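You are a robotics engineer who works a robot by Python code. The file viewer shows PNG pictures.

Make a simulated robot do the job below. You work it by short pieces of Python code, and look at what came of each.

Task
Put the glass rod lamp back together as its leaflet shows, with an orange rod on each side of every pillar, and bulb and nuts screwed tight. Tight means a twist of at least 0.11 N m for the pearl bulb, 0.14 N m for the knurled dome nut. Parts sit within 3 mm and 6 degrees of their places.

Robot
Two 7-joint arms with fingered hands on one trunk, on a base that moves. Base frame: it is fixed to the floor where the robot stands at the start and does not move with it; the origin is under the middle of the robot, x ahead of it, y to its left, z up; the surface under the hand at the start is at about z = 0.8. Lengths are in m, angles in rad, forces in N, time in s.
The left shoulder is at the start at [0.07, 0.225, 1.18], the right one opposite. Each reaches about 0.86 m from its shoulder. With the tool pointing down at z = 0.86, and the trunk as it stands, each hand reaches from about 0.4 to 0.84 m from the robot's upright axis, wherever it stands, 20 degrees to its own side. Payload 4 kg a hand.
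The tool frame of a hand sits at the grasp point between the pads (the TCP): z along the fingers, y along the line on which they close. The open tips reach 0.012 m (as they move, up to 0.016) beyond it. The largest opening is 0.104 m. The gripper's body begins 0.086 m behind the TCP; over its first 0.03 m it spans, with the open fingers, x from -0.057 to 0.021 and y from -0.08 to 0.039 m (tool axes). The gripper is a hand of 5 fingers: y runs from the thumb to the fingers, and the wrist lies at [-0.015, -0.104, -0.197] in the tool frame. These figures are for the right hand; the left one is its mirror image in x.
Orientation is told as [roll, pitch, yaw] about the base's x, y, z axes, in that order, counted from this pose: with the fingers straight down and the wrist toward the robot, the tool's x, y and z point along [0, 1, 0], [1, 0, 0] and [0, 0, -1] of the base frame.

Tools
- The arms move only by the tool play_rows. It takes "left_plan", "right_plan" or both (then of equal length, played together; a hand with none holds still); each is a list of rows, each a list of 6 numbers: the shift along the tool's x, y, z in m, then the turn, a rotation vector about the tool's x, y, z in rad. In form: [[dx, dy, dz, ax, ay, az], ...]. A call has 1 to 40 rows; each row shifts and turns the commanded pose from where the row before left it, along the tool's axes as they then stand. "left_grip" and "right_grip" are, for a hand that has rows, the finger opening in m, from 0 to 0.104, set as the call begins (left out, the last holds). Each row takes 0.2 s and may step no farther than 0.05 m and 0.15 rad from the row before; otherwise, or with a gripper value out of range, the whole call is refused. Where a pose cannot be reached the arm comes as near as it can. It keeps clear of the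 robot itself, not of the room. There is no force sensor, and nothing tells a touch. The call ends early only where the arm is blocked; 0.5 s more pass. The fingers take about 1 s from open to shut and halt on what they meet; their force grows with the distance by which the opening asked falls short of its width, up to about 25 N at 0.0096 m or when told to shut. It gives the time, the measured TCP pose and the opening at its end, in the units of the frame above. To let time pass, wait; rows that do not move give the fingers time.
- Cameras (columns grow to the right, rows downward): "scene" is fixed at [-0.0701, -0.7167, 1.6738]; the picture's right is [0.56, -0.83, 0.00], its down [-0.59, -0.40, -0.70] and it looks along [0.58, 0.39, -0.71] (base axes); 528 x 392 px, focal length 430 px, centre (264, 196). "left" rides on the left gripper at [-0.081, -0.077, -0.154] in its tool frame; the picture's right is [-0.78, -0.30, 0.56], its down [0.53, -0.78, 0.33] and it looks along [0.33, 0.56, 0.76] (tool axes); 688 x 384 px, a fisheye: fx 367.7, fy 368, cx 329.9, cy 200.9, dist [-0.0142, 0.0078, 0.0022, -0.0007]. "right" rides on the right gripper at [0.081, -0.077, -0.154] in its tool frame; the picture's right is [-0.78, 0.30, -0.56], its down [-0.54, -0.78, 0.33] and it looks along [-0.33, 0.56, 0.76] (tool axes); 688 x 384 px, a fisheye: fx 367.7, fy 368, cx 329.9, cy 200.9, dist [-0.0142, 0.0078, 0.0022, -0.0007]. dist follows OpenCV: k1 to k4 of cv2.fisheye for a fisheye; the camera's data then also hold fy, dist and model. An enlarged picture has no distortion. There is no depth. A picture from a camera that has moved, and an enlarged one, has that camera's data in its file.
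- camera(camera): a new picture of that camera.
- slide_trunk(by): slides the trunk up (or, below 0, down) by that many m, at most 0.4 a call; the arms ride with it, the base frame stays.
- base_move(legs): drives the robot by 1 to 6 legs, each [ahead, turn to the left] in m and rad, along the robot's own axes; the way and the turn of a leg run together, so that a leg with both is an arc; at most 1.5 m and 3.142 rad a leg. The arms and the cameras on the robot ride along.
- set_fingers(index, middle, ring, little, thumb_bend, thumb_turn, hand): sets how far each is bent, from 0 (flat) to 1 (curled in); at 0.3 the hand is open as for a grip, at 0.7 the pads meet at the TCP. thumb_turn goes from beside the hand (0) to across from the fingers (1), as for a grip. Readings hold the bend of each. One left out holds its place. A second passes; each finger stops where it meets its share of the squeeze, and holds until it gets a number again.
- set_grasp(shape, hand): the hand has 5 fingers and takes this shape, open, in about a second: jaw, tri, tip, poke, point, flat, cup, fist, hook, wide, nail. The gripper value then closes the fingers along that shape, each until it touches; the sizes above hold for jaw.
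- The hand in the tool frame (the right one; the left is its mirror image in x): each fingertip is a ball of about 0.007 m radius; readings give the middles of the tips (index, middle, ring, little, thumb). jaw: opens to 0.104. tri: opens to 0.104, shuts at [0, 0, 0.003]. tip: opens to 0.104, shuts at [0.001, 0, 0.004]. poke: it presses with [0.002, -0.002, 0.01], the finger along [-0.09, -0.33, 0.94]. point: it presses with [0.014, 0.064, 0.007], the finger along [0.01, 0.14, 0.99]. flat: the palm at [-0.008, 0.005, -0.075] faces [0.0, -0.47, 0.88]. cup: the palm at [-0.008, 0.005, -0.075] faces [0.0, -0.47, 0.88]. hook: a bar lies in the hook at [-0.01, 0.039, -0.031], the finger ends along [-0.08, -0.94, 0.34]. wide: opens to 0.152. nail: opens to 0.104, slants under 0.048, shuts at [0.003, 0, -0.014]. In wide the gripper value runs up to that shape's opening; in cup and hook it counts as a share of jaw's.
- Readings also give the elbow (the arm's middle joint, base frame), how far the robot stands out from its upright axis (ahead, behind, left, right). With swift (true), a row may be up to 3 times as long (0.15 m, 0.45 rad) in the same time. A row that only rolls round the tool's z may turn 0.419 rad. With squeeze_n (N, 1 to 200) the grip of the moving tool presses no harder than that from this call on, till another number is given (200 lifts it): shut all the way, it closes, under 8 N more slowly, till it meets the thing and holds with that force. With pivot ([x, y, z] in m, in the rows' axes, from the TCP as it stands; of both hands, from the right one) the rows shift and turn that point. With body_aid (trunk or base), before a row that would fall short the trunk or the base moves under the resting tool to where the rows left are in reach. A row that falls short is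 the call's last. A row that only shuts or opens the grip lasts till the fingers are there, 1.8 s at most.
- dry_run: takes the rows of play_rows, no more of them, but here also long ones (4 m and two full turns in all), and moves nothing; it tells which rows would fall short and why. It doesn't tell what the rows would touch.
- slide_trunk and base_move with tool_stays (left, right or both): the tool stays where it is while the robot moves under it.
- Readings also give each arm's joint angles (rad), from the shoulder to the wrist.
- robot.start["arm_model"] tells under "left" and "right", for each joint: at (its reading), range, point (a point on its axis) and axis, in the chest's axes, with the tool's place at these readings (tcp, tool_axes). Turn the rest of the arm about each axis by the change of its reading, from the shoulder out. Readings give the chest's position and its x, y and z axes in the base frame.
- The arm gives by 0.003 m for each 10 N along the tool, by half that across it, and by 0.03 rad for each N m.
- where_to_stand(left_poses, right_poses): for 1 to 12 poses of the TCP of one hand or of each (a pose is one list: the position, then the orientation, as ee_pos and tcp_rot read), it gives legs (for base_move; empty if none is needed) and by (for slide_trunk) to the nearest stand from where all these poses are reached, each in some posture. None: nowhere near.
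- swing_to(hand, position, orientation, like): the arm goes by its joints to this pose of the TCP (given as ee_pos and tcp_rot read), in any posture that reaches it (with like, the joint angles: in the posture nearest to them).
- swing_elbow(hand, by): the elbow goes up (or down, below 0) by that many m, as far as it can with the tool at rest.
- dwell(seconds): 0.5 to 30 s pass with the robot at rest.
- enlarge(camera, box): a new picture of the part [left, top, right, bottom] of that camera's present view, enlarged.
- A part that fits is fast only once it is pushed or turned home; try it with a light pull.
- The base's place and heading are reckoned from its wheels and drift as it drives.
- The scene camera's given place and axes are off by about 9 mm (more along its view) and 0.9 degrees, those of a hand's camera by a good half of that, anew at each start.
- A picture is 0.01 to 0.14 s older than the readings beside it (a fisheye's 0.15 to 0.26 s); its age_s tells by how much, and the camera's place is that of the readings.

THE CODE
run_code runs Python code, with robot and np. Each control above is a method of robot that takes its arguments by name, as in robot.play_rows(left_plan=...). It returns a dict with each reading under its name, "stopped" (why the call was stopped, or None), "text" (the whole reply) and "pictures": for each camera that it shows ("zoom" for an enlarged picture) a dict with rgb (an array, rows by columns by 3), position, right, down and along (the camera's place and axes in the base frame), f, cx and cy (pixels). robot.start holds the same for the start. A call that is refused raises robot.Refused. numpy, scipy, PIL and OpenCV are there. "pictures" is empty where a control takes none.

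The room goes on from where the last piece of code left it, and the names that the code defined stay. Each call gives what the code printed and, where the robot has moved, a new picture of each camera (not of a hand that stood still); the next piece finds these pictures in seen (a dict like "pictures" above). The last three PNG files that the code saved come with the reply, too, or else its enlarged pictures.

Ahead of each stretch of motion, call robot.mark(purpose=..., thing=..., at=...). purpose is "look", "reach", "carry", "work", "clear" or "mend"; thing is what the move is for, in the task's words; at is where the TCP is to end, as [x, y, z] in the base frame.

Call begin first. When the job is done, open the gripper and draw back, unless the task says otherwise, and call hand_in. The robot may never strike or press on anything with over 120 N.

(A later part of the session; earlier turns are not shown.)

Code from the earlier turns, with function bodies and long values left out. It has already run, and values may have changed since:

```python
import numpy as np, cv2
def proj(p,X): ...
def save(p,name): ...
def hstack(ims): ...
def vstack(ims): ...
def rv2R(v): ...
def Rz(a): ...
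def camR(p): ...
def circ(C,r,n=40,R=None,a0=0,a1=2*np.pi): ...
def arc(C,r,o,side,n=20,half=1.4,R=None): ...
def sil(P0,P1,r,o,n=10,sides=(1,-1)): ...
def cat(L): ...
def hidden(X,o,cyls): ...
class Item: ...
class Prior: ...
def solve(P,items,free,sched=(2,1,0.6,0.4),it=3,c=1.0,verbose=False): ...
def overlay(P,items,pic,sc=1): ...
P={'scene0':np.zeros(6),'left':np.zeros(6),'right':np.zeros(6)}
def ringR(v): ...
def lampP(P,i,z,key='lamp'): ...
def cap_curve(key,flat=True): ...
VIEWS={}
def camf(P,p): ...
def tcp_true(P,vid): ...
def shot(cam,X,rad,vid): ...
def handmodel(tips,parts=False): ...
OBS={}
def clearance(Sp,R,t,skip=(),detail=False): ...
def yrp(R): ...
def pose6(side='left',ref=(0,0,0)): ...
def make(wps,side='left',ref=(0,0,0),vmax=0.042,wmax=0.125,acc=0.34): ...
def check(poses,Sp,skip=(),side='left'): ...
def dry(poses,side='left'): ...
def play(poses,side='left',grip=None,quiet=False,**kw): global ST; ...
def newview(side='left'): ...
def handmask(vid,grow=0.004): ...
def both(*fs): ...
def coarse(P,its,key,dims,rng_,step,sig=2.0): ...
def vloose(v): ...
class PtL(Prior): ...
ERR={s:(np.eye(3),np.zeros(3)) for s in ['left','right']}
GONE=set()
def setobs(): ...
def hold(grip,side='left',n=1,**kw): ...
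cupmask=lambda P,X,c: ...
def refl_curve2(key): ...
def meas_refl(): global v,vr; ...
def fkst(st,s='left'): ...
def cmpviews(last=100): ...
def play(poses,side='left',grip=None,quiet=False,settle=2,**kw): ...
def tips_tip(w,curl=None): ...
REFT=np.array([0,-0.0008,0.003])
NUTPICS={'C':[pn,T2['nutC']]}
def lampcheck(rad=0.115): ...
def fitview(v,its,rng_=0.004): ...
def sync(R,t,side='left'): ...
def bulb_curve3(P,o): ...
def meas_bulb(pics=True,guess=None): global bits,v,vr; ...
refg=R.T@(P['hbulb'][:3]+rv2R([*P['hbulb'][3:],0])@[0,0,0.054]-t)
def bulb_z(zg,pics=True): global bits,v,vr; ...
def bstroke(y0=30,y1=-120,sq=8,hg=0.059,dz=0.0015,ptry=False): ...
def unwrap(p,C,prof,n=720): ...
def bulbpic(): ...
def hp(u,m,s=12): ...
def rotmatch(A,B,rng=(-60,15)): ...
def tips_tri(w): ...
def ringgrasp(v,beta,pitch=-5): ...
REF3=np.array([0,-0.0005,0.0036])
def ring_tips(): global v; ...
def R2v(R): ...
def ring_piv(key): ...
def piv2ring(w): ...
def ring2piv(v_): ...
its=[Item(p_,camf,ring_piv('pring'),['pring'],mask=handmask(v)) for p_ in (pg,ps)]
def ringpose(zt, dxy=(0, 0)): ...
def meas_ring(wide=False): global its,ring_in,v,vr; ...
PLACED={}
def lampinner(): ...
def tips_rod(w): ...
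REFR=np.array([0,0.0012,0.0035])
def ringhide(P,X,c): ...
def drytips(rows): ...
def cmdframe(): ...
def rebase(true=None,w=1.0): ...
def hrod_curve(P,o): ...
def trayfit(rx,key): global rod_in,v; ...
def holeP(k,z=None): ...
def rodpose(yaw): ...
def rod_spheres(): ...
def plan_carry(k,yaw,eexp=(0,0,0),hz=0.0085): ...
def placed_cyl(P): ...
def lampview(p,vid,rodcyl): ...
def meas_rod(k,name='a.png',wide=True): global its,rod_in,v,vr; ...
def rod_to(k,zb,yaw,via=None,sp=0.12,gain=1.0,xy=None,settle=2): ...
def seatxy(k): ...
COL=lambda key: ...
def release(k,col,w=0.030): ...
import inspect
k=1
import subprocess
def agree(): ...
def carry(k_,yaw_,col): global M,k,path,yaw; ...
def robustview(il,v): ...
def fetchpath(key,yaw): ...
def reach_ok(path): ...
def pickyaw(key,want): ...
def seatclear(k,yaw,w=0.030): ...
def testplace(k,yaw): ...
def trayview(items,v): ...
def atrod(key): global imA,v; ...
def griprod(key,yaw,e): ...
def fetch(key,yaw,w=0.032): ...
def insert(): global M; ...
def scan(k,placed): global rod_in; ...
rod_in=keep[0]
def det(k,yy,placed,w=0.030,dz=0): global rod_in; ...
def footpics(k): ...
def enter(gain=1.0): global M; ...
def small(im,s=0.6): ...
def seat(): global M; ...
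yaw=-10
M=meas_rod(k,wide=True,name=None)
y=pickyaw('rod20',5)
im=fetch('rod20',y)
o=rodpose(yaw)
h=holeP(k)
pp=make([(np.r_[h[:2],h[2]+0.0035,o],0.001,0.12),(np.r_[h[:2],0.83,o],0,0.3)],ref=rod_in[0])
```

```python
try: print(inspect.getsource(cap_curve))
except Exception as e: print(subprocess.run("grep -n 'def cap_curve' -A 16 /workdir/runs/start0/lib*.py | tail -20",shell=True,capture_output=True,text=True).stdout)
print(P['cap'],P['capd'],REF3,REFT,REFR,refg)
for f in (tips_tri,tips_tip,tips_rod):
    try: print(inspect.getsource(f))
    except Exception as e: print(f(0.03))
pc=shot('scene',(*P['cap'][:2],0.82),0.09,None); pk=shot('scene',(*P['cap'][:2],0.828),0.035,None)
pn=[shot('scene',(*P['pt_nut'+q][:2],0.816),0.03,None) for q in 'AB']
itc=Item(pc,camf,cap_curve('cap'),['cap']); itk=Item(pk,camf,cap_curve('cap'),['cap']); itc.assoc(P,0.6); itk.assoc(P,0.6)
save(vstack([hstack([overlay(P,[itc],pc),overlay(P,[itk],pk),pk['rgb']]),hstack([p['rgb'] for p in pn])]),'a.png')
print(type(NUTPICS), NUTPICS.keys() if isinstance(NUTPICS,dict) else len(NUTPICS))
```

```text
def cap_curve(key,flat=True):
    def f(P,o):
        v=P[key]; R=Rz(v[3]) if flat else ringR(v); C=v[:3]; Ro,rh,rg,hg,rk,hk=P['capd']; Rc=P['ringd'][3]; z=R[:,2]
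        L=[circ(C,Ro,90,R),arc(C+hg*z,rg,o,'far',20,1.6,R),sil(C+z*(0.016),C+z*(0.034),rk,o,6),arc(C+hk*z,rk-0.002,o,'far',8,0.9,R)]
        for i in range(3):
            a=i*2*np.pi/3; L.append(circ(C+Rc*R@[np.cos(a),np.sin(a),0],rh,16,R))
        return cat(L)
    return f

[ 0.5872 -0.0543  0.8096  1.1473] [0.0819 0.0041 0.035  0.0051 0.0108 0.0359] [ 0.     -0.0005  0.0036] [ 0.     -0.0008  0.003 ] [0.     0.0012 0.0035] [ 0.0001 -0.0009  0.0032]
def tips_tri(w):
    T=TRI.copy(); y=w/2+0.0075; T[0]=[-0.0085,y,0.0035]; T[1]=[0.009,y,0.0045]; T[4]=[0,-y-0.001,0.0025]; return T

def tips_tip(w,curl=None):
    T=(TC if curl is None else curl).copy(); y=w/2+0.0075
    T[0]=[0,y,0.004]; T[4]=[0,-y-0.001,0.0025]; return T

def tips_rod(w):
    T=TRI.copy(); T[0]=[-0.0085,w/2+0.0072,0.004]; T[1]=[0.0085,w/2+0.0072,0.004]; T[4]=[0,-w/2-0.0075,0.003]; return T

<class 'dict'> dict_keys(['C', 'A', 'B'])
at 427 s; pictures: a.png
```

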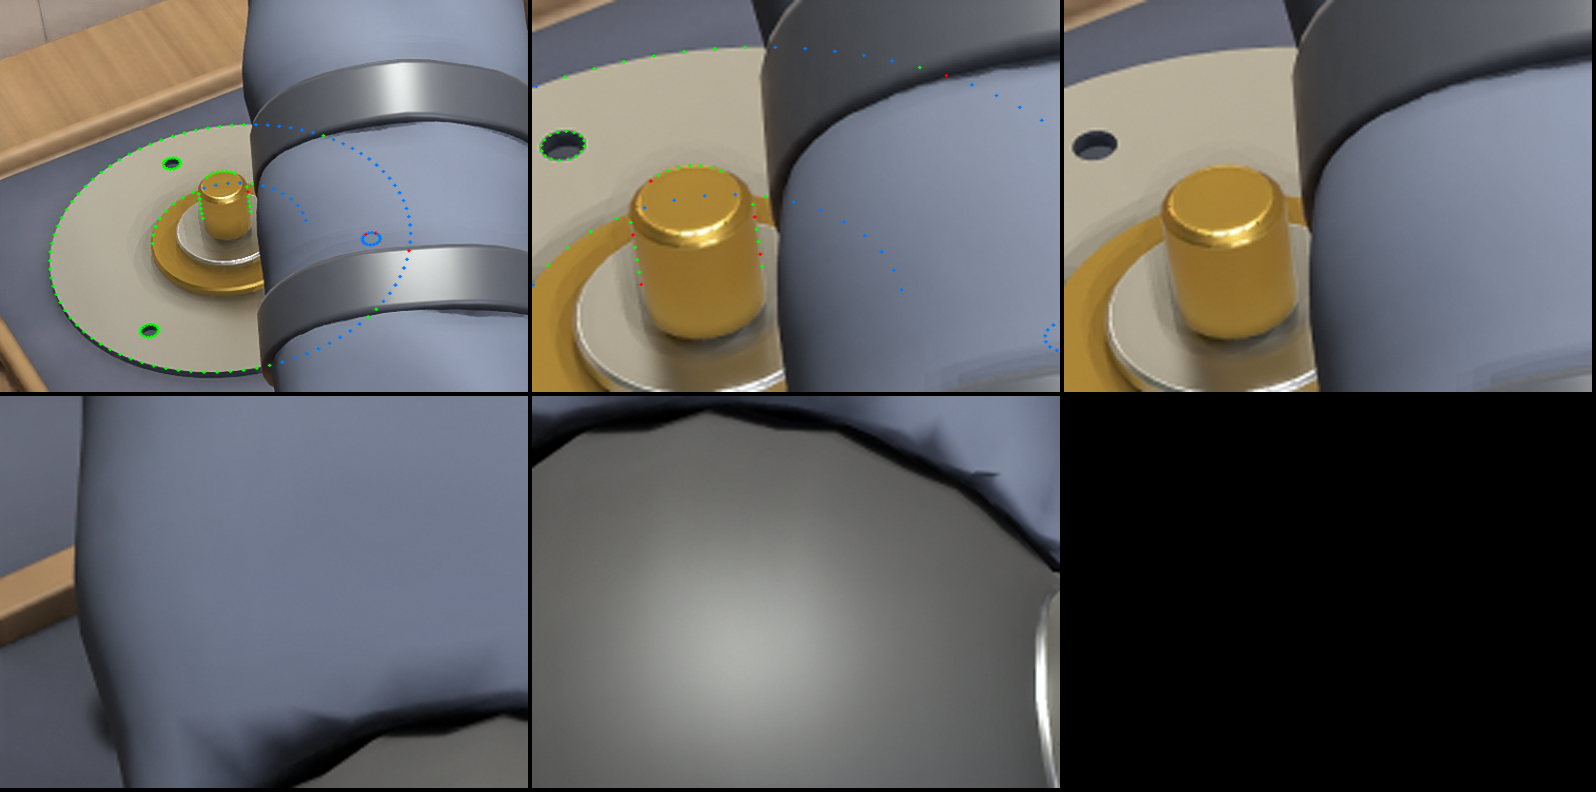

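```python
release(2,'green rod')
ZG=0.0244; capyaw=15.0; w=0.040
p=pose6(ref=REF3); off=ERR['left'][1]-np.array([0.0005,-0.0003,0.0]); cx=P['cap'][:2]
W=[((p[0],p[1],1.0,*p[3:]),0.004,0.6),((p[0],p[1],1.035,*p[3:]),0.03,1),((*(cx+off[:2]),0.905,capyaw,0,0),0.045,1),((*(np.r_[cx,P['cap'][2]+ZG]+off),capyaw,0,0),0,0.5)]
path=make(W,ref=REF3); c=check(path,handmodel(tips_rod(w))); dry(path)
print(clearance(handmodel(tips_rod(w)),*path[-1],detail=True))
assert c>0.002 and reach_ok(path)
robot.mark(purpose='reach',thing='cap',at=path[-1][1].tolist())
play(path,grip=w)
v=newview(); pa=shot('left',(*cx,0.815),0.095,v); pb=shot('scene',(*cx,0.82),0.09,v)
def knobmask(key):
    def f(P,X,c):
        w_=P[key]; return ~hidden(X,c['position'],[(w_[0],w_[1],0.0125,w_[2],w_[2]+0.037)])|(X[:,2]>w_[2]+0.012)&(np.linalg.norm(X[:,:2]-w_[:2],axis=1)<0.015)
    return f
ia=[Item(pa,camf,cap_curve('cap'),[v,'cap'],mask=both(handmask(v),knobmask('cap')))]; ib=[Item(pb,camf,cap_curve('cap'),['cap'],mask=both(handmask(v),knobmask('cap')))]
m=trayview(ia,v); ib[0].assoc(P,0.6); R,t=tcp_true(P,v); e=np.r_[cx,P['cap'][2]+ZG]-(t+R@REF3); print(m,'error in tool',(R.T@e*1e3).round(1)); rebase((R,t),0.7)
save(hstack([overlay(P,ia,pa),overlay(P,ib,pb)]),'a.png')
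```

```text
rows 19 min clearance mm 7.3 cap row 18
every row is in reach
left fingertips at the last pose, as now bent (base frame): [[0.611, -0.056, 0.833], [0.606, -0.04, 0.833], [0.575, -0.032, 0.893], [0.57, -0.021, 0.899], [0.565, -0.06, 0.834]]
[('cap', np.float64(7.3), [-8.0, 27.0, 4.0]), ('floor', np.float64(21.3), [-8.0, 27.0, 4.0]), ('hold01', np.float64(83.8), [-9.0, 35.0, -13.0]), ('hold00', np.float64(91.8), [10.0, 49.0, -30.0])]
t 433.4 stopped None chest [0.0532, -0.0296, 1.2796]
  left [0.5888, -0.0552, 0.8375] [-0.06 -0.11 15.13] w 0.0387 tri bend [0.54, 0.55, 0.95, 0.96, 0.56, 1.0] q [1.258, 1.395, -2.246, 2.183, -2.754, 1.391, -0.546] elb [0.5962, 0.131, 1.2454]
  read-plan mm [-0.5 -0.9 -0.3] mrad [-0.4 -2.2  2.2]
0.14308887723543284 error in tool [ 2.8 -0.9 -1.3]
  true-cmd mm [ 2.  -2.7 -0.4] mrad [-3.5  1.8  0.9]
at 433 s; pictures: scene, left, a.png
```

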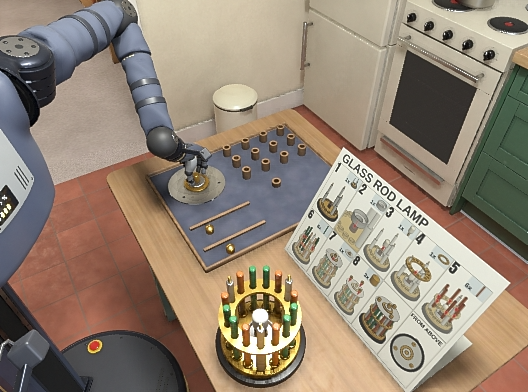

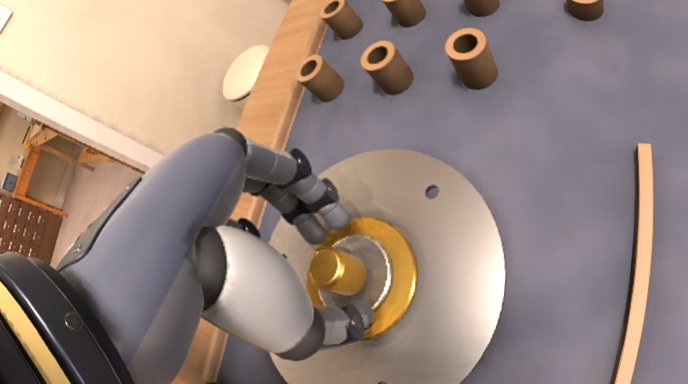

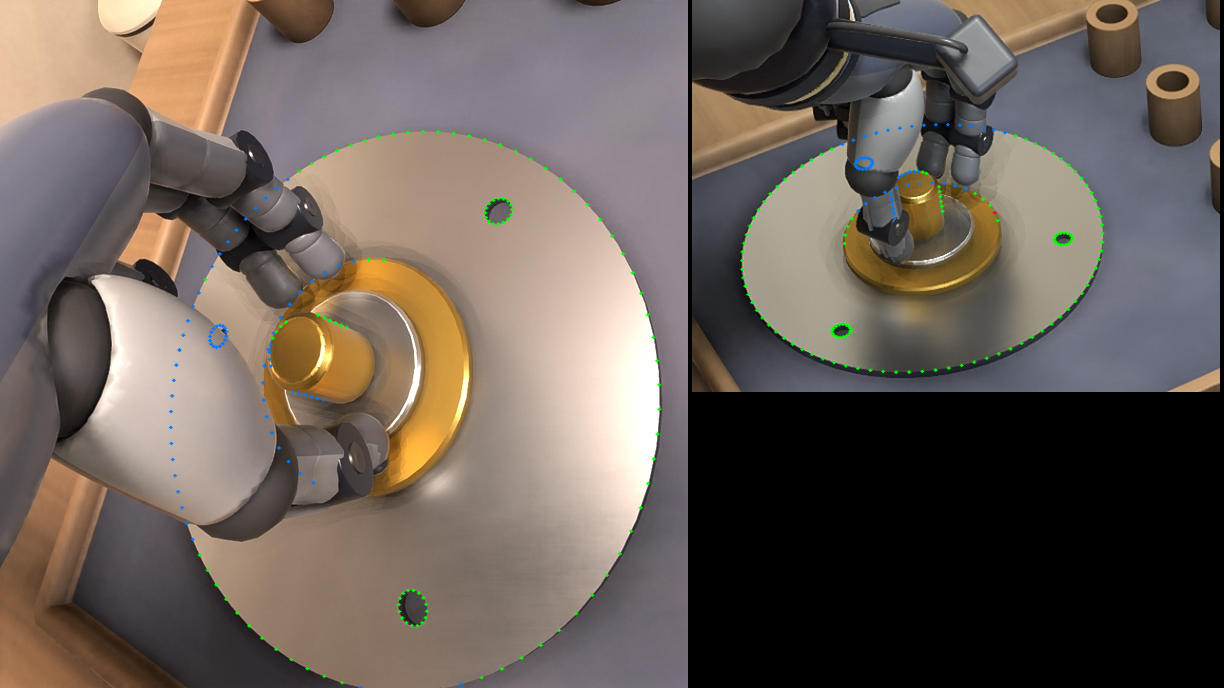

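```python
vr=newview('right'); pl=shot('scene',(*P['lamp'][:2],0.95),0.085,None); pr=shot('right',(*P['lamp'][:2],0.94),0.10,vr)
ir=lampview(pr,vr,[]); coarse(P,ir,vr,[0,1],0.004,0.0004); print(solve(P,ir+vloose(vr),[vr],sched=(1.2,0.6,0.4))[1])
allit=[]
for q in sorted(PLACED):
    key='top%d'%q; s=lampP(P,q,0.8296); P[key]=np.r_[s[:2],0.979]; t0_=P[key].copy()
    def cv_(P,o,key=key,s=s):
        T=P[key]; z=(T-s)/np.linalg.norm(T-s); R=rv2R([-z[1],z[0],0]); r=P['rodd'][0]
        return cat([sil(T-z*0.055,T-z*0.003,r,o,16),arc(T-z*0.0013,r,o,'far',12,1.2,R)])
    oth=[(*lampP(P,j,0)[:2],0.0078,0.83,0.98 if j%5 else 0.997) for j in range(15) if j!=q]
    mk=lambda P,X,c,oth=oth:~hidden(X,c['position'],oth)
    it=[Item(p_,camf,cv_,[key],mask=mk) for p_ in (pl,pr)]
    sd,m=solve(P,it+[Prior(lambda P,key=key,t0_=t0_:(P[key]-t0_)/0.002,[key])],[key],sched=(2,1.2,0.6,0.4)); allit+=it
    print(q,PLACED[q],((P[key]-t0_)*1e3).round(1),round(m,2),[int(I.ok.sum()) for I in it])
pn=[shot('scene',(*P['pt_nut'+q][:2],0.816),0.026,None) for q in 'AB']
save(hstack([cv2.resize(overlay(P,allit,pl),None,fx=1.75,fy=1.75),overlay(P,allit,pr)]),'a.png'); save(hstack([p['rgb'] for p in pn]+[NUTPICS[q]['rgb'] if isinstance(NUTPICS[q],dict) else NUTPICS[q][0]['rgb'] for q in 'C']),'b.png')
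```

```text
0.20371352816441146
1 orange rod [-0.9  0.3 -0.2] 0.15 [44, 25]
2 green rod [ 1.1 -0.  -0.5] 0.33 [44, 1]
3 green rod [ 0.8 -0.1 -0. ] 0.31 [44, 0]
4 orange rod [ 0.5 -0.4  0.3] 0.17 [44, 0]
6 orange rod [-0.6  0.5  0.2] 0.18 [32, 0]
7 green rod [ 0.3 -0.9  0.4] 0.31 [36, 26]
8 green rod [0.1 0.3 0.5] 0.38 [44, 44]
9 orange rod [0.4 0.5 0.1] 0.25 [44, 44]
11 orange rod [ 0.6 -1.   0. ] 0.39 [42, 38]
12 green rod [-0.1  1.  -0.3] 0.41 [44, 33]
13 green rod [ 0.1 -0.8 -0.2] 0.26 [36, 32]
14 orange rod [-0.4 -0.7 -0. ] 0.29 [32, 44]
at 433 s; pictures: a.png, b.png
```

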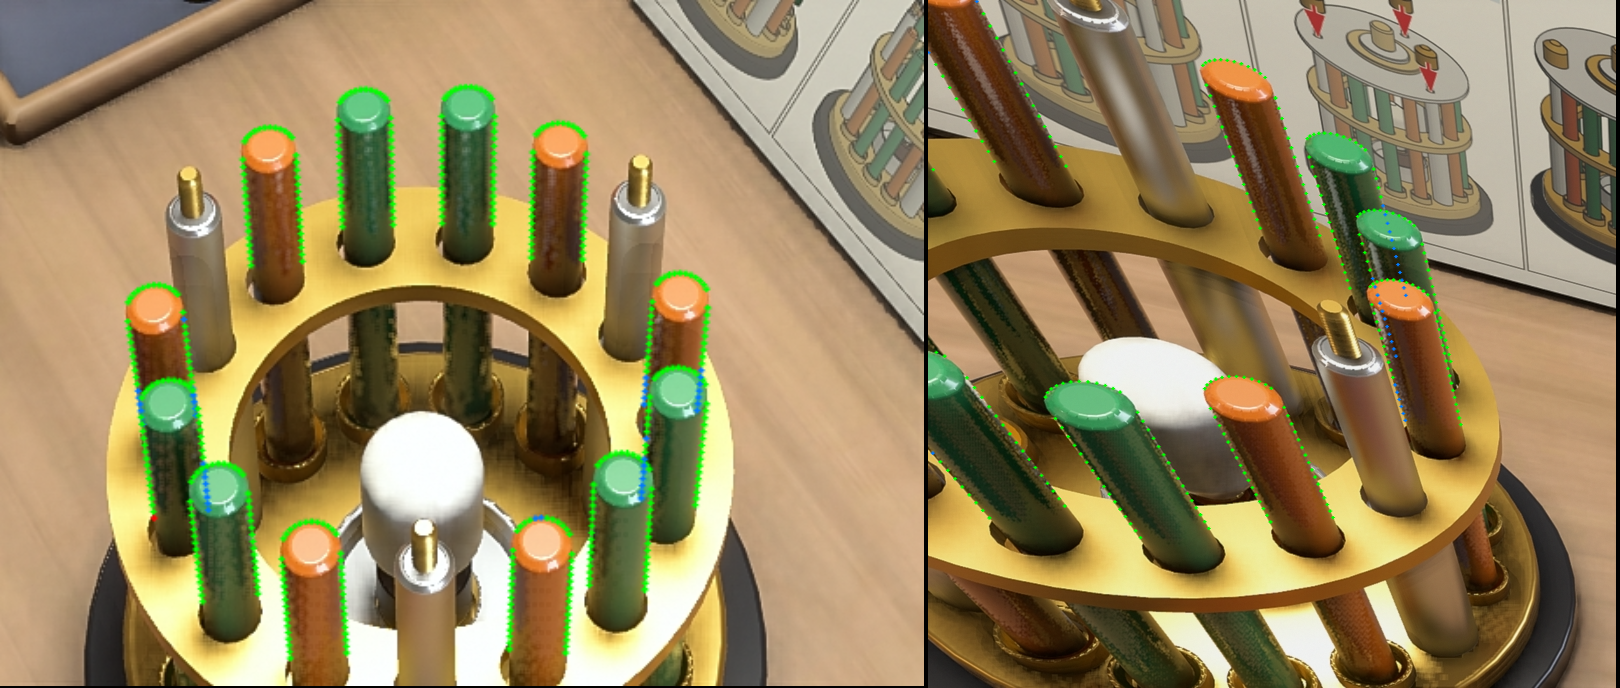

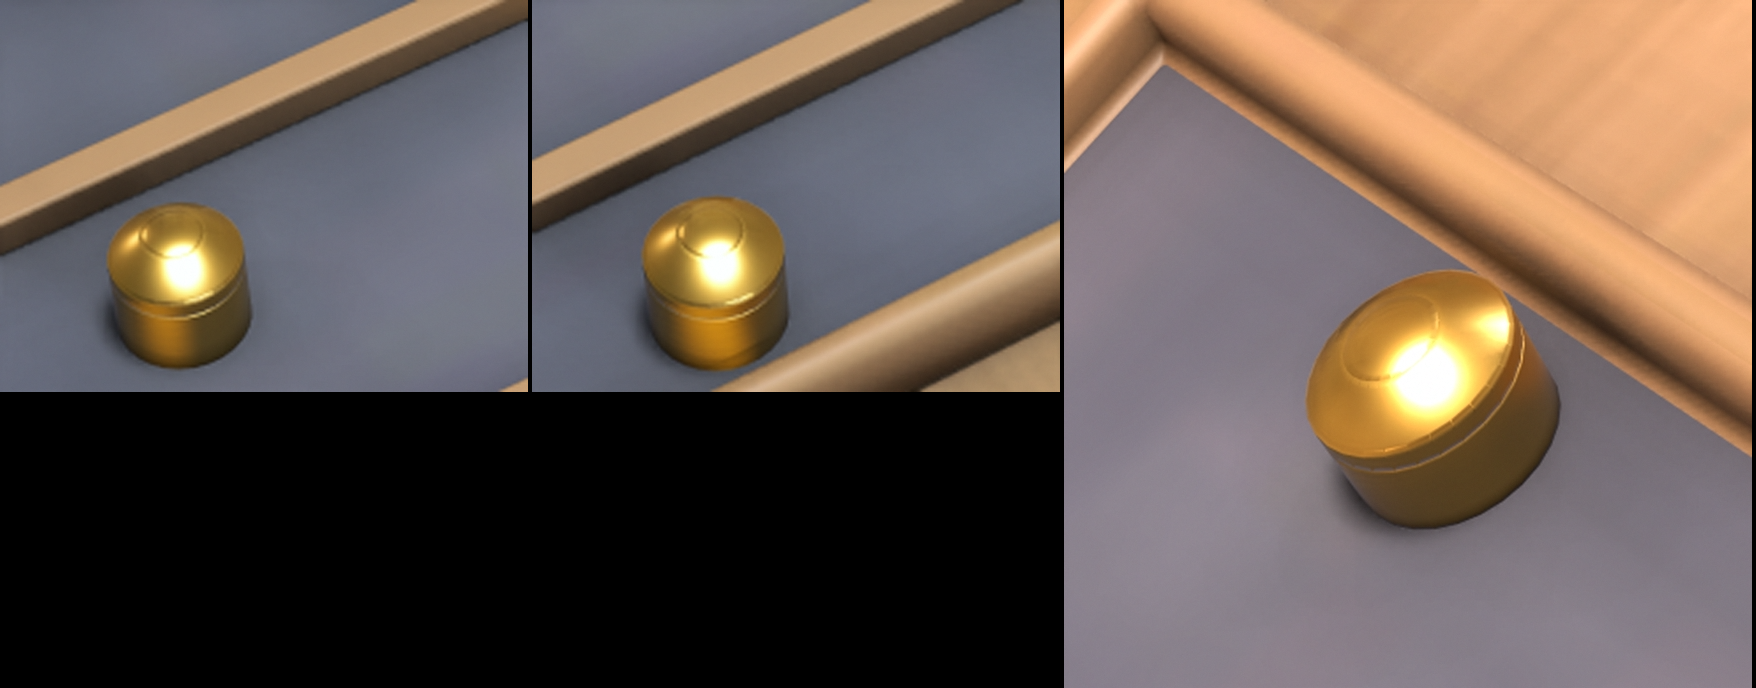

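```python
print({q:(type(NUTPICS[q]), NUTPICS[q].get('view') if isinstance(NUTPICS[q],dict) else [p.get('view') for p in NUTPICS[q]]) for q in 'ABC'})
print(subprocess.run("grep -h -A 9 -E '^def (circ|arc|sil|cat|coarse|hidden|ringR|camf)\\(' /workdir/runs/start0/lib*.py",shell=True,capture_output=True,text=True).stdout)
SN={'A':pn[0],'B':pn[1]}
```

```text
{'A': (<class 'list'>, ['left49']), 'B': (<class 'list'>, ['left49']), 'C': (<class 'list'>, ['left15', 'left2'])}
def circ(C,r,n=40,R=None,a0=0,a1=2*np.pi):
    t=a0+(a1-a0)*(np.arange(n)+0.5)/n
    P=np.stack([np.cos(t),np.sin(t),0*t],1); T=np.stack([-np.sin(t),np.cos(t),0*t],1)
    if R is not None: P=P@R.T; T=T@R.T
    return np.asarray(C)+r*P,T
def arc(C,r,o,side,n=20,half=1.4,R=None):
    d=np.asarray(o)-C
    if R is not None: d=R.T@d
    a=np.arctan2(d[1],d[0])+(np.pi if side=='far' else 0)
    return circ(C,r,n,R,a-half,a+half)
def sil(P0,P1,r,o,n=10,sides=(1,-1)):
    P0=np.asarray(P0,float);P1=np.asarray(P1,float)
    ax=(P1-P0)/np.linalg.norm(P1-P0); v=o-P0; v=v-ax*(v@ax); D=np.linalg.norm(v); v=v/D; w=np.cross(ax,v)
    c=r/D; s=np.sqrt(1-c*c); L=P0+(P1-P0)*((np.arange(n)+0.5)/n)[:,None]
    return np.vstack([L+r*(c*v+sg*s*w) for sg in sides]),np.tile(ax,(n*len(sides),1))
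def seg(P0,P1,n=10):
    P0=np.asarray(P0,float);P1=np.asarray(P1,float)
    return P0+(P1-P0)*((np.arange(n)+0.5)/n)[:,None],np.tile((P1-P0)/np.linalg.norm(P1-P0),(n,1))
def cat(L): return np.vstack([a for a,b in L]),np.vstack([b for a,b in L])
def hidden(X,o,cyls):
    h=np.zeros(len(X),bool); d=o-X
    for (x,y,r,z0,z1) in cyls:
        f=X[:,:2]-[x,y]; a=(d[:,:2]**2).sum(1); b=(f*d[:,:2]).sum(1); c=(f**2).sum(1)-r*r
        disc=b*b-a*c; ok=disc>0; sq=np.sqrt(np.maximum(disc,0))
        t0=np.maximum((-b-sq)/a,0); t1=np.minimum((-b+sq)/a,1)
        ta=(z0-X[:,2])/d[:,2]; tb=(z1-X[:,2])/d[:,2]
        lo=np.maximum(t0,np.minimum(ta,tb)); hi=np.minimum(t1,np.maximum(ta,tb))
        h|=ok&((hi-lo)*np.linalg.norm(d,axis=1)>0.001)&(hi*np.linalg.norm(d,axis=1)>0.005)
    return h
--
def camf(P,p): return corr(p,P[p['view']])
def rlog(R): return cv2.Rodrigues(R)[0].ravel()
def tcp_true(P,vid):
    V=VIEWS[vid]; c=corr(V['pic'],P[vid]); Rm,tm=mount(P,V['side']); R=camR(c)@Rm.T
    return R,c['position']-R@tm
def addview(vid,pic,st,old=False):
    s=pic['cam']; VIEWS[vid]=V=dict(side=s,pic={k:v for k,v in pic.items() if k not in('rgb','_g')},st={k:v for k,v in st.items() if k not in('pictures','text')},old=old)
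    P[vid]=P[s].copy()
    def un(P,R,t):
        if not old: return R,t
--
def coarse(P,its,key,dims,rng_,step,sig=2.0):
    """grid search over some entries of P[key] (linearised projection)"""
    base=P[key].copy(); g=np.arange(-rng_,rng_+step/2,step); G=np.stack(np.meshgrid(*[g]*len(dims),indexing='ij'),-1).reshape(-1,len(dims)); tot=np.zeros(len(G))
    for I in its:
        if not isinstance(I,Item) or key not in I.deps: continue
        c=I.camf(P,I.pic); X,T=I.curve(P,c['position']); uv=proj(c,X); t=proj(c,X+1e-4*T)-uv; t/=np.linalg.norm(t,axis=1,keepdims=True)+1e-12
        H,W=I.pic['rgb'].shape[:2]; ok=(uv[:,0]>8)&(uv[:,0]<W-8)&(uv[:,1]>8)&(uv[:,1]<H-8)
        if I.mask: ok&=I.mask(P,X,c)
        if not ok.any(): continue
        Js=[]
at 433 s; pictures: none, as the robot has not moved
```

```python
code='''
def nut_curve(key,tilt=False):
    def f(P,o):
        w=P[key]; r,h1,r2,h2=P['nutd']
        if tilt: C=w[:3]; R=rv2R([w[3],w[4],0])
        elif len(w)==2: C=np.r_[w,P['hold'][2]]; R=np.eye(3)
        else: C=w[:3]; R=np.eye(3)
        z=R[:,2]
        return cat([sil(C+z*0.002,C+z*(h1-0.001),r,o,8),arc(C+z*0.0005,r,o,'near',18,1.35,R),arc(C+z*h1,r,o,'far',20,1.45,R),arc(C+z*h1,r,o,'near',12,1.3,R),circ(C+z*h2,r2,12,R)])
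    return f
'''
open('/workdir/runs/start0/lib13.py','w').write(code); exec(compile(code,'/workdir/runs/start0/lib13.py','exec'))
P['nutd']=np.array([0.011,0.016,0.005,0.021]); NI={}
def backproj(p,uv,z):
    c=camf(P,p); d=camR(c)@np.array([(uv[0]-c['cx'])/c['f'],(uv[1]-c['cy'])/c['f'],1]); return c['position']+d*(z-c['position'][2])/d[2]
P['nutA']=backproj(SN['A'],(181,315),0.8055)[:2]; P['nutB']=backproj(SN['B'],(717-532,316),0.8055)[:2]; P['nutC']=backproj(NUTPICS['C'][0],(1466-1064,440),0.8055)[:2]
for q in 'ABC':
    pics=([SN[q]] if q in SN else [])+NUTPICS[q]
    NI[q]=[Item(p,camf,nut_curve('nut'+q),['nut'+q,'nutd']) for p in pics]
    coarse(P,NI[q][:1],'nut'+q,[0,1],0.004,0.0003)
its_=[NI[q][0] for q in 'ABC']
print(solve(P,its_,['nutA','nutB','nutC','nutd'],sched=(2,1.5,1,0.6,0.4))); print(P['nutd'],[P['nut'+q] for q in 'ABC'])
al=sum(NI.values(),[])
for I in al: I.assoc(P,1.0)
def crop(I,s=150):
    im=overlay(P,[I],I.pic); c=camf(P,I.pic); u=proj(c,I.curve(P,c['position'])[0]).mean(0).astype(int); im=cv2.copyMakeBorder(im,s,s,s,s,cv2.BORDER_CONSTANT); return im[max(u[1],0):u[1]+2*s,max(u[0],0):u[0]+2*s]
save(hstack([crop(I) for I in al]),'a.png')
```

```text
({'nutA': array([0., 0.]), 'nutB': array([0., 0.]), 'nutC': array([0., 0.]), 'nutd': array([0.    , 0.0001, 0.    , 0.0001])}, np.float64(0.3229927436068746))
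[0.0109 0.0162 0.0053 0.0219] [array([ 0.4684, -0.198 ]), array([ 0.4477, -0.2806]), array([ 0.7468, -0.4161])]
at 433 s; pictures: a.png
```

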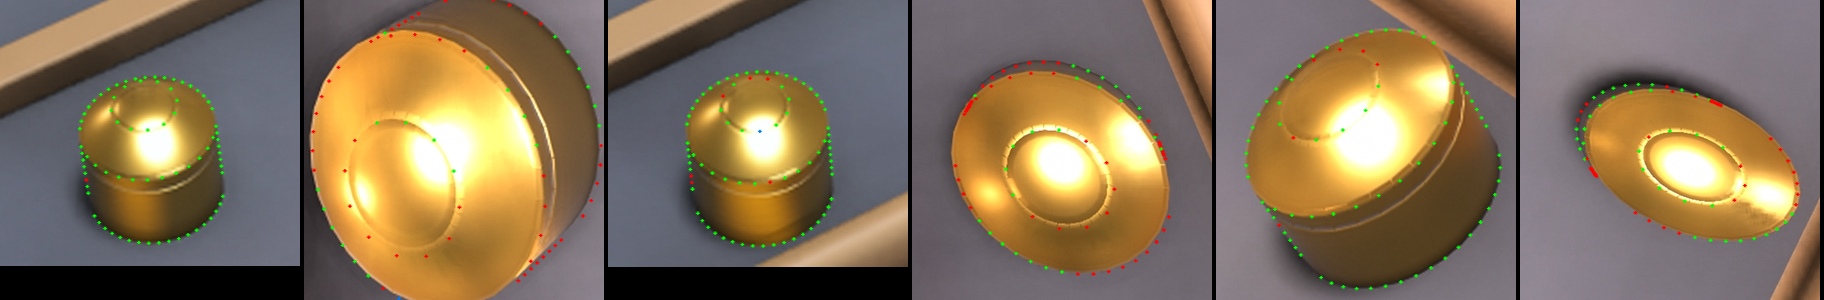

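```python
for q in 'ABC': P['pt_nut'+q]=np.r_[P['nut'+q],0.827]
play(make([((*cx,P['cap'][2]+ZG,capyaw,0,0),0,0.1)],ref=REF3),grip=0.0,squeeze_n=16,settle=0,quiet=True)
hold(0.0,squeeze_n=16,settle=1); print(ST['left_fingertips'])
v=newview(); pa=shot('left',(*cx,0.815),0.095,v); pb=shot('scene',(*cx,0.82),0.09,v)
P['hcap']=np.r_[P['cap'][:3],0,0,P['cap'][3]]
ia=[Item(pa,camf,cap_curve('hcap',flat=False),[v,'hcap'],mask=both(handmask(v),knobmask('hcap')))]; ib=[Item(pb,camf,cap_curve('hcap',flat=False),['hcap'],mask=both(handmask(v),knobmask('hcap')))]
h0=P['hcap'].copy(); print(solve(P,ib+[Prior(lambda P:(P['hcap']-h0)/[0.003,0.003,0.0002,0.003,0.003,0.05],['hcap'])],['hcap'],sched=(2,1.2,0.6))[1],((P['hcap']-h0)*1e3).round(1))
m=trayview(ia,v); R,t=tcp_true(P,v); rebase((R,t))
cap_in=(R.T@ringR(P['hcap']),R.T@(P['hcap'][:3]-t)); print(m,cap_in)
save(hstack([overlay(P,ia,pa),overlay(P,ib,pb)]),'a.png'); print(ringR(np.array([0,0,0,0,0,0.5])))
```

```text
t 435.3 stopped None chest [0.052, -0.0295, 1.277]
  left [0.5862, -0.054, 0.8368] [-0.06 -0.11 15.01] w 0.0153 tri bend [0.65, 0.66, 0.98, 0.99, 0.63, 1.0] q [1.243, 1.412, -2.224, 2.199, -2.759, 1.4, -0.557] elb [0.5929, 0.1345, 1.24]
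  read-plan mm [-1.5  0.2 -0.8] mrad [-0.4 -2.2  0.2]
[[-0.0073, 0.0139, 0.0037], [0.0091, 0.0129, 0.003], [0.0249, -0.0064, -0.0602], [0.0353, -0.0083, -0.066], [-0.0007, -0.0143, 0.003]]
0.08397814857691911 [ 1.7  0.3  0.   0.  -0.3 -6.3]
  true-cmd mm [ 1.8 -2.3 -1.9] mrad [-4.3 -1.5  1.4]
0.18577856096993484 (array([[ 0.7698,  0.6383, -0.0025],
       [ 0.6383, -0.7698,  0.001 ],
       [-0.0013, -0.0024, -1.    ]]), array([0.0004, 0.0012, 0.0273]))
[[ 0.8776 -0.4794  0.    ]
 [ 0.4794  0.8776  0.    ]
 [ 0.      0.      1.    ]]
at 435 s; pictures: scene, left, a.png
```

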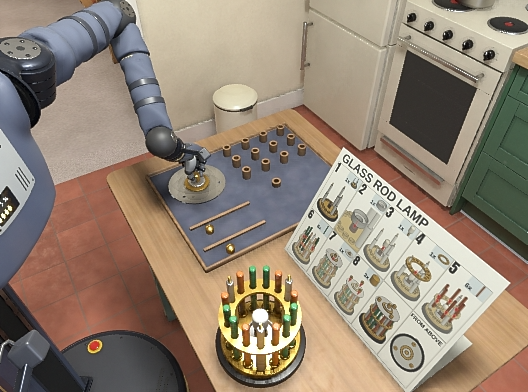

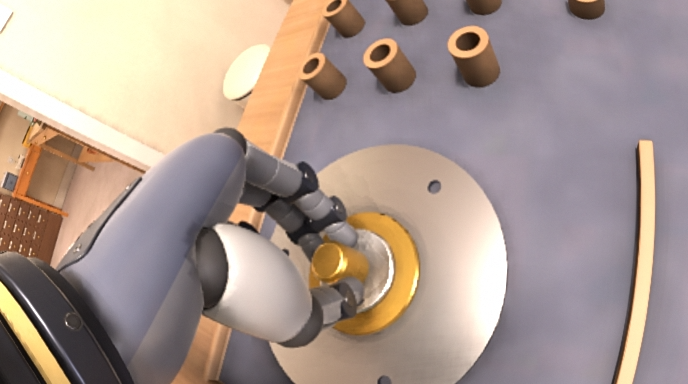

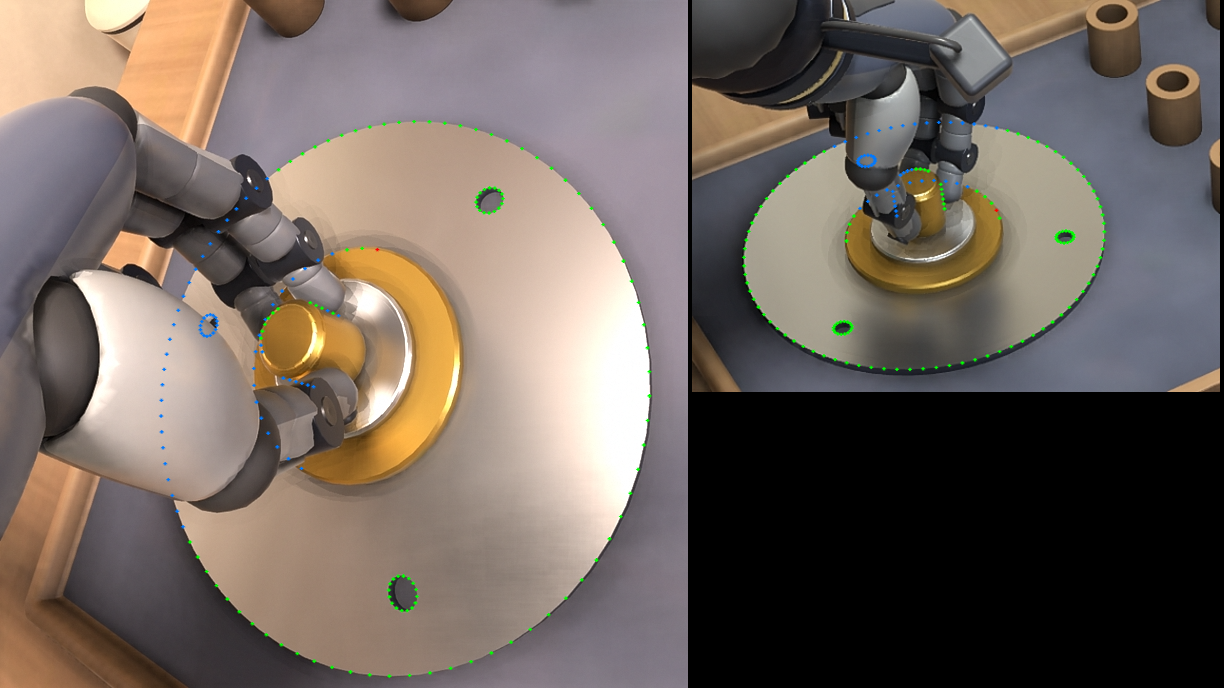

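```python
code='''
def cap_spheres():
    L=[]
    for r,n in ((0.079,48),(0.064,45),(0.045,20),(0.02,8)):
        a=np.arange(n)*2*np.pi/n; L.append(np.c_[r*np.cos(a),r*np.sin(a),np.full(n,-0.001)])
    X=np.vstack(L)@cap_in[0].T+cap_in[1]; return np.c_[X,np.full(len(X),0.0035)]
def cap_goal(z,dyaw=0):
    R=Rz(P['lamp'][2]+dyaw)@cap_in[0].T; return np.r_[P['lamp'][:2],z,yrp(R)]
def meas_cap(name='a.png'):
    global v,vr,cap_in,its
    v=newview(); vr=newview('right'); Lx=P['lamp'][:2]; R,t=tcp_true(P,v)
    C=t+R@cap_in[1]; Rc=R@cap_in[0]; z=Rc[:,2]; Rt=rv2R([-z[1],z[0],0]); Q=Rt.T@Rc
    P['hcap']=h0=np.r_[C,-z[1],z[0],np.arctan2(Q[1,0],Q[0,0])]
    assert abs(ringR(h0)-Rc).max()<0.005,(ringR(h0),Rc)
    pl=shot('left',C-[0,0,0.02],0.10,v); ps=shot('scene',C,0.088,v); pr=shot('right',(*Lx,0.95),0.105,vr)
    capc=[(*C[:2],0.085,C[2]-0.008,C[2]+0.003)]
    ir=lampview(pr,vr,capc); coarse(P,ir,vr,[0,1],0.004,0.0004); m2=solve(P,ir+vloose(vr),[vr],sched=(1.2,0.6,0.4))[1]
    mk=both(handmask(v),knobmask('hcap'))
    its=[Item(pl,camf,cap_curve('hcap',flat=False),[v,'hcap'],mask=mk),Item(ps,camf,cap_curve('hcap',flat=False),['hcap'],mask=mk),Item(pr,camf,cap_curve('hcap',flat=False),['hcap'],mask=mk)]
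    pri=[Prior(lambda P:(P['hcap']-h0)/[0.003,0.003,0.003,0.05,0.05,0.05],['hcap'])]
    best=None; v0=P[v].copy()
    for dz,tx,ty in [(0,0,0),(-0.002,0,0),(0,0.03,0),(0,-0.03,0),(0,0,0.03),(0,0,-0.03)]:
        P['hcap']=h0+[0,0,dz,tx,ty,0]; P[v]=v0.copy()
        solve(P,its+pri,['hcap'],sched=(4,3,2))
        m=solve(P,its+pri+VIEWS[v]['pri'],['hcap',v],sched=(2,1.2,0.6,0.4))[1]; n=sum(int(I.ok.sum()) for I in its); sc=m-0.003*n
        if best is None or sc<best[0]: best=(sc,m,P['hcap'].copy(),P[v].copy())
    P['hcap'],P[v]=best[2],best[3]; m=solve(P,its+pri+VIEWS[v]['pri'],['hcap',v],sched=(0.6,0.4))[1]
    w=P['hcap']; R,t=tcp_true(P,v); cap_in=(R.T@ringR(w),R.T@(w[:3]-t))
    H=[w[:3]+ringR(w)@[0.0639*np.cos(a),0.0639*np.sin(a),-0.004] for a in np.arange(3)*2*np.pi/3]
    off=np.array([H[i]-lampP(P,5*i,0.997) for i in range(3)])
    print('fits %.2f %.2f'%(m2,m),'holes-studs mm',(off*1e3).round(1).tolist(),'tilt',np.degrees(w[3:5]).round(2),'yaw',np.degrees(w[5]-P['lamp'][2]).round(2),'in tool',(cap_in[1]*1e3).round(1)); agree()
    im=hstack([overlay(P,its,pl),overlay(P,its,ps),overlay(P,its+ir,pr)])
    if name: save(im,name)
    return dict(off=off,fit=max(m,m2),im=im)
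'''
open('/workdir/runs/start0/lib14.py','w').write(code); exec(compile(code,'/workdir/runs/start0/lib14.py','exec'))
GONE.add('cap'); setobs(); lampinner(); OBS['ringL']=[(*P['lamp'][:2],0.081,0.83,0.918)]
p=pose6(ref=cap_in[1]); g=cap_goal(1.010); off=ERR['left'][1]-np.array([0.0008,0,-0.0012]); g[:3]+=off; print(p,g)
d=(g-p)[:2]/np.linalg.norm((g-p)[:2])
W=[((p[0],p[1],0.88,*p[3:]),0.04,0.7),((*(g[:2]-d*0.22),1.03,*(0.3*p[3:]+0.7*g[3:])),0.09,0.9),(np.r_[g[:2],1.03,g[3:]],0.015,0.9),(g,0,0.4)]
path=make(W,ref=cap_in[1],wmax=0.11); S=np.vstack([handmodel(np.array(ST['left_fingertips'])),cap_spheres()])
c=check(path,S,skip=('floor',)); dry(path)
for q in path: print((q[1]+q[0]@cap_in[1]).round(3),yrp(q[0]).round(0),[(a,float(b)) for a,b,_ in clearance(S,*q,skip=('floor',),detail=True)[:2]])
```

```text
[ 0.5889 -0.054   0.8096 15.0406 -0.1459  0.0737] [  0.2934  -0.4782   1.0093 -75.0013  -0.1441   0.0561]
rows 22 min clearance mm 7.8 pil0 row 21
left hand would fall short: row 7, 8, 9 (row 7: joint 4 at its end (1 is at the shoulder); short by 0.01 m and 0.035 rad; another posture of the arm reaches the last pose; with body_aid the robot looks for a place from which the rows are in reach)
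left fingertips at the last pose, as now bent (base frame): [[0.287, -0.491, 1.034], [0.303, -0.485, 1.035], [0.314, -0.462, 1.098], [0.324, -0.458, 1.104], [0.287, -0.46, 1.036]]
[ 0.589 -0.054  0.823] [15. -0.  0.] [('hold01', 42.1), ('hold02', 50.6)]
[ 0.589 -0.054  0.848] [15. -0.  0.] [('hold01', 43.7), ('hold02', 51.8)]
[ 0.584 -0.061  0.874] [13. -0.  0.] [('hold01', 57.5), ('hold02', 61.3)]
[ 0.573 -0.076  0.893] [ 9. -0.  0.] [('hold02', 73.4), ('hold01', 75.1)]
[ 0.561 -0.094  0.905] [ 5. -0.  0.] [('hold02', 83.5), ('nutA', 85.8)]
[ 0.546 -0.115  0.918] [-1. -0.  0.] [('nutA', 87.7), ('hold02', 98.1)]
[ 0.531 -0.137  0.931] [-6. -0.  0.] [('nutA', 98.1), ('hold02', 115.0)]
[ 0.516 -0.158  0.944] [-12.  -0.   0.] [('nutA', 111.3), ('nutB', 121.3)]
[ 0.501 -0.18   0.958] [-18.  -0.   0.] [('nutA', 124.5), ('nutB', 126.6)]
[ 0.486 -0.201  0.971] [-23.  -0.   0.] [('nutA', 137.8), ('nutB', 137.8)]
[ 0.471 -0.223  0.984] [-29.  -0.   0.] [('nutA', 151.0), ('nutB', 151.0)]
[ 0.456 -0.245  0.997] [-34.  -0.   0.] [('L3', 131.0), ('L4', 133.8)]
[ 0.44  -0.268  1.009] [-40.  -0.   0.] [('L3', 104.8), ('L4', 107.6)]
[ 0.422 -0.294  1.018] [-45.  -0.   0.] [('L3', 78.7), ('L4', 81.5)]
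[ 0.402 -0.323  1.025] [-51.  -0.   0.] [('L3', 55.3), ('L4', 57.6)]
[ 0.381 -0.353  1.029] [-56.  -0.   0.] [('pil5', 39.4), ('L3', 44.9)]
[ 0.359 -0.384  1.03 ] [-61.  -0.   0.] [('pil5', 28.5), ('L4', 45.5)]
[ 0.338 -0.414  1.03 ] [-65.  -0.   0.] [('pil5', 28.9), ('pil0', 29.4)]
[ 0.317 -0.444  1.03 ] [-70.  -0.   0.] [('pil0', 28.5), ('pil5', 28.7)]
[ 0.302 -0.466  1.03 ] [-73.  -0.   0.] [('pil10', 28.5), ('pil0', 28.5)]
[ 0.294 -0.478  1.02 ] [-75.  -0.   0.] [('pil5', 18.7), ('pil10', 18.7)]
[ 0.293 -0.478  1.009] [-75.  -0.   0.] [('pil0', 7.8), ('pil5', 7.8)]
at 435 s; pictures: scene
```

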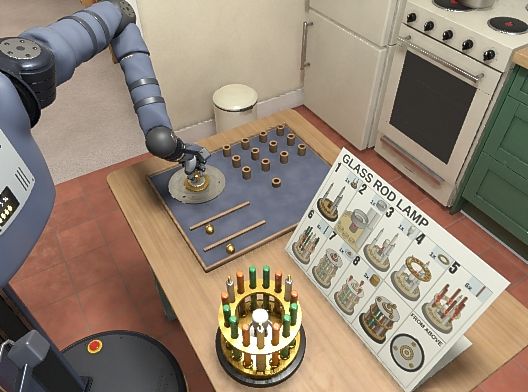

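```python
nrm=np.array([-d[1],d[0]]); nrm=nrm if nrm[0]>0 else -nrm
found=[]
for bow in (0.0,0.02,0.04,0.06):
    for zm in (0.89,0.92):
        for fy in (0.3,0.5):
            mid=p[:2]+d*0.2+nrm*bow
            W=[((p[0],p[1],0.865,*p[3:]),0.03,0.7),((*mid,zm,*((1-fy)*p[3:]+fy*g[3:])),0.08,0.95),((*(g[:2]-d*0.16+nrm*bow*0.4),1.03,*(0.2*p[3:]+0.8*g[3:])),0.07,0.9),(np.r_[g[:2],1.03,g[3:]],0.015,0.9),(g,0,0.4)]
            path=make(W,ref=cap_in[1],wmax=0.11); ok_=reach_ok(path)
            cl=min((clearance(S,*q,skip=('floor',)) for q in path[:-2]),key=lambda c:c[0])
            print(bow,zm,fy,len(path),ok_,round(cl[0]*1e3,1),cl[1]); found.append((bow,zm,fy,ok_,path))
```

```text
0.0 0.89 0.3 22 True 27.2 pil5
0.0 0.89 0.5 22 True 27.0 pil5
0.0 0.92 0.3 22 True 27.4 pil5
0.0 0.92 0.5 22 True 27.5 pil5
0.02 0.89 0.3 22 True 27.2 pil5
0.02 0.89 0.5 22 True 27.0 pil5
0.02 0.92 0.3 22 True 27.4 pil5
0.02 0.92 0.5 22 True 27.4 pil5
0.04 0.89 0.3 22 True 27.5 pil5
0.04 0.89 0.5 22 True 27.4 pil5
0.04 0.92 0.3 22 True 27.8 pil5
0.04 0.92 0.5 22 True 27.6 pil5
0.06 0.89 0.3 22 True 27.9 pil5
0.06 0.89 0.5 22 True 27.8 pil5
0.06 0.92 0.3 22 True 28.3 pil5
0.06 0.92 0.5 22 True 27.9 pil5
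at 435 s; pictures: scene
```

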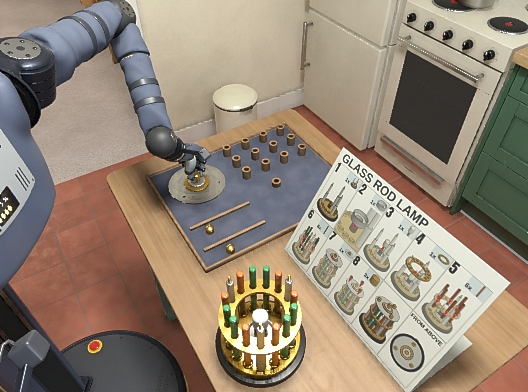

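```python
g[2]+=0.004; bow,zm,fy=0.02,0.90,0.35; mid=p[:2]+d*0.2+nrm*bow
W=[((p[0],p[1],0.865,*p[3:]),0.03,0.7),((*mid,zm,*((1-fy)*p[3:]+fy*g[3:])),0.08,0.95),((*(g[:2]-d*0.16+nrm*bow*0.4),1.032,*(0.2*p[3:]+0.8*g[3:])),0.07,0.9),(np.r_[g[:2],1.032,g[3:]],0.015,0.9),(g,0,0.4)]
path=make(W,ref=cap_in[1],wmax=0.11); assert reach_ok(path)
robot.mark(purpose='carry',thing='cap',at=[*P['lamp'][:2].tolist(),1.011])
play(path,settle=4); print(ST['left_fingertips'])
C_=meas_cap(); rebase(tcp_true(P,v))
```

```text
t 440.4 stopped None chest [0.0517, -0.0306, 1.2798]
  left [0.2898, -0.4762, 1.0421] [ -0.17   0.17 -75.06] w 0.0136 tri bend [0.65, 0.66, 1.0, 1.0, 0.64, 1.0] q [1.623, 0.377, -1.749, 1.932, -2.229, 1.264, -1.702] elb [0.5303, -0.1957, 1.2908]
  read-plan mm [-2.9  0.9  1.5] mrad [ 3.7  1.5 -1. ]
[[-0.0098, 0.0133, 0.0042], [0.0093, 0.0124, 0.0044], [0.0249, -0.0035, -0.0647], [0.037, -0.0064, -0.0712], [-0.0007, -0.0143, 0.003]]
fits 0.30 0.19 holes-studs mm [[-1.3, -1.2, 12.1], [1.3, 0.5, 14.5], [-1.5, 1.9, 13.5]] tilt [0.99 0.82] yaw -1.61 in tool [-0.1  0.6 28.2]
views [(102, 0.19), (119, 0.16), (52, 0.2)]
  true-cmd mm [ 0.5 -0.2  0.4] mrad [-1.2  0.1  2.1]
at 440 s; pictures: scene, left, a.png
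```

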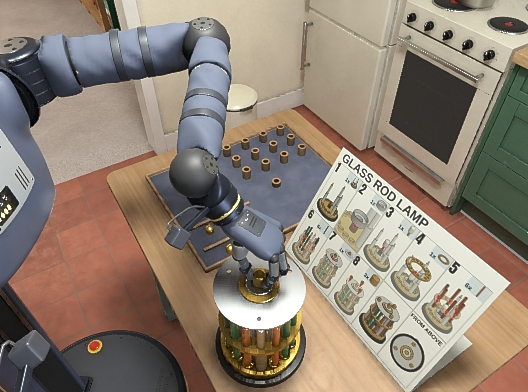

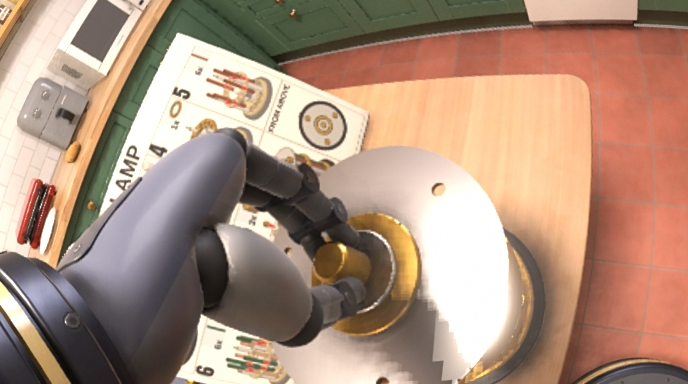

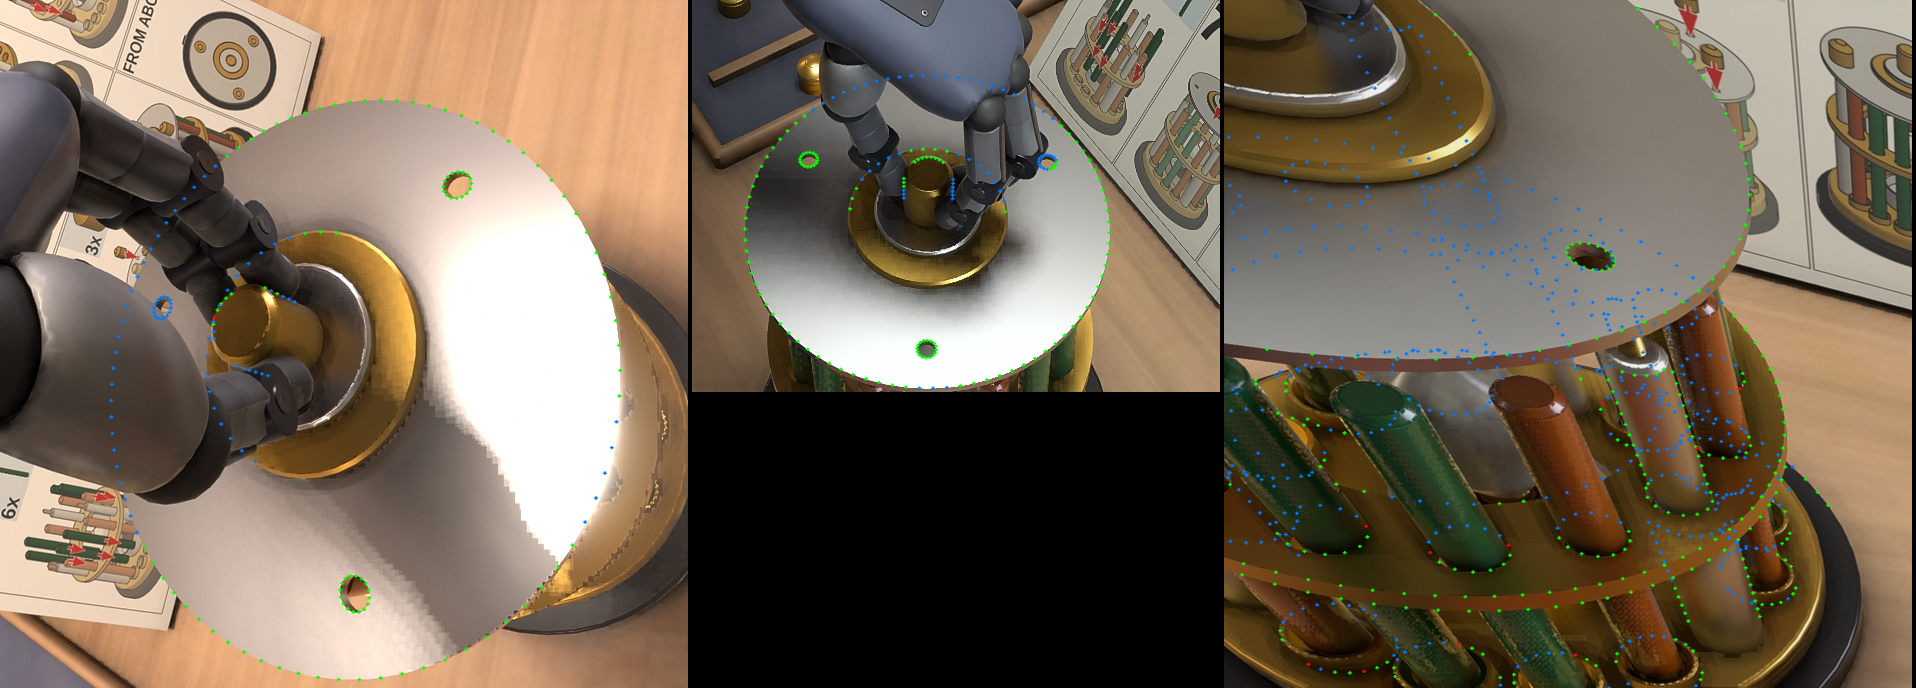

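```python
play(make([(cap_goal(1.0035),0,0.1)],ref=cap_in[1]),settle=3,quiet=True)
C_=meas_cap(); rebase(tcp_true(P,v))
```

```text
fits 0.29 0.17 holes-studs mm [[-0.2, -0.5, 1.9], [0.9, 0.2, 3.2], [-0.3, 0.8, 2.6]] tilt [0.53 0.39] yaw -0.65 in tool [ 0.   0.5 28.1]
views [(103, 0.19), (124, 0.12), (55, 0.21)]
  true-cmd mm [ 1.1 -0.  -0.1] mrad [2.2 3.8 0.6]
at 442 s; pictures: scene, left, a.png
```

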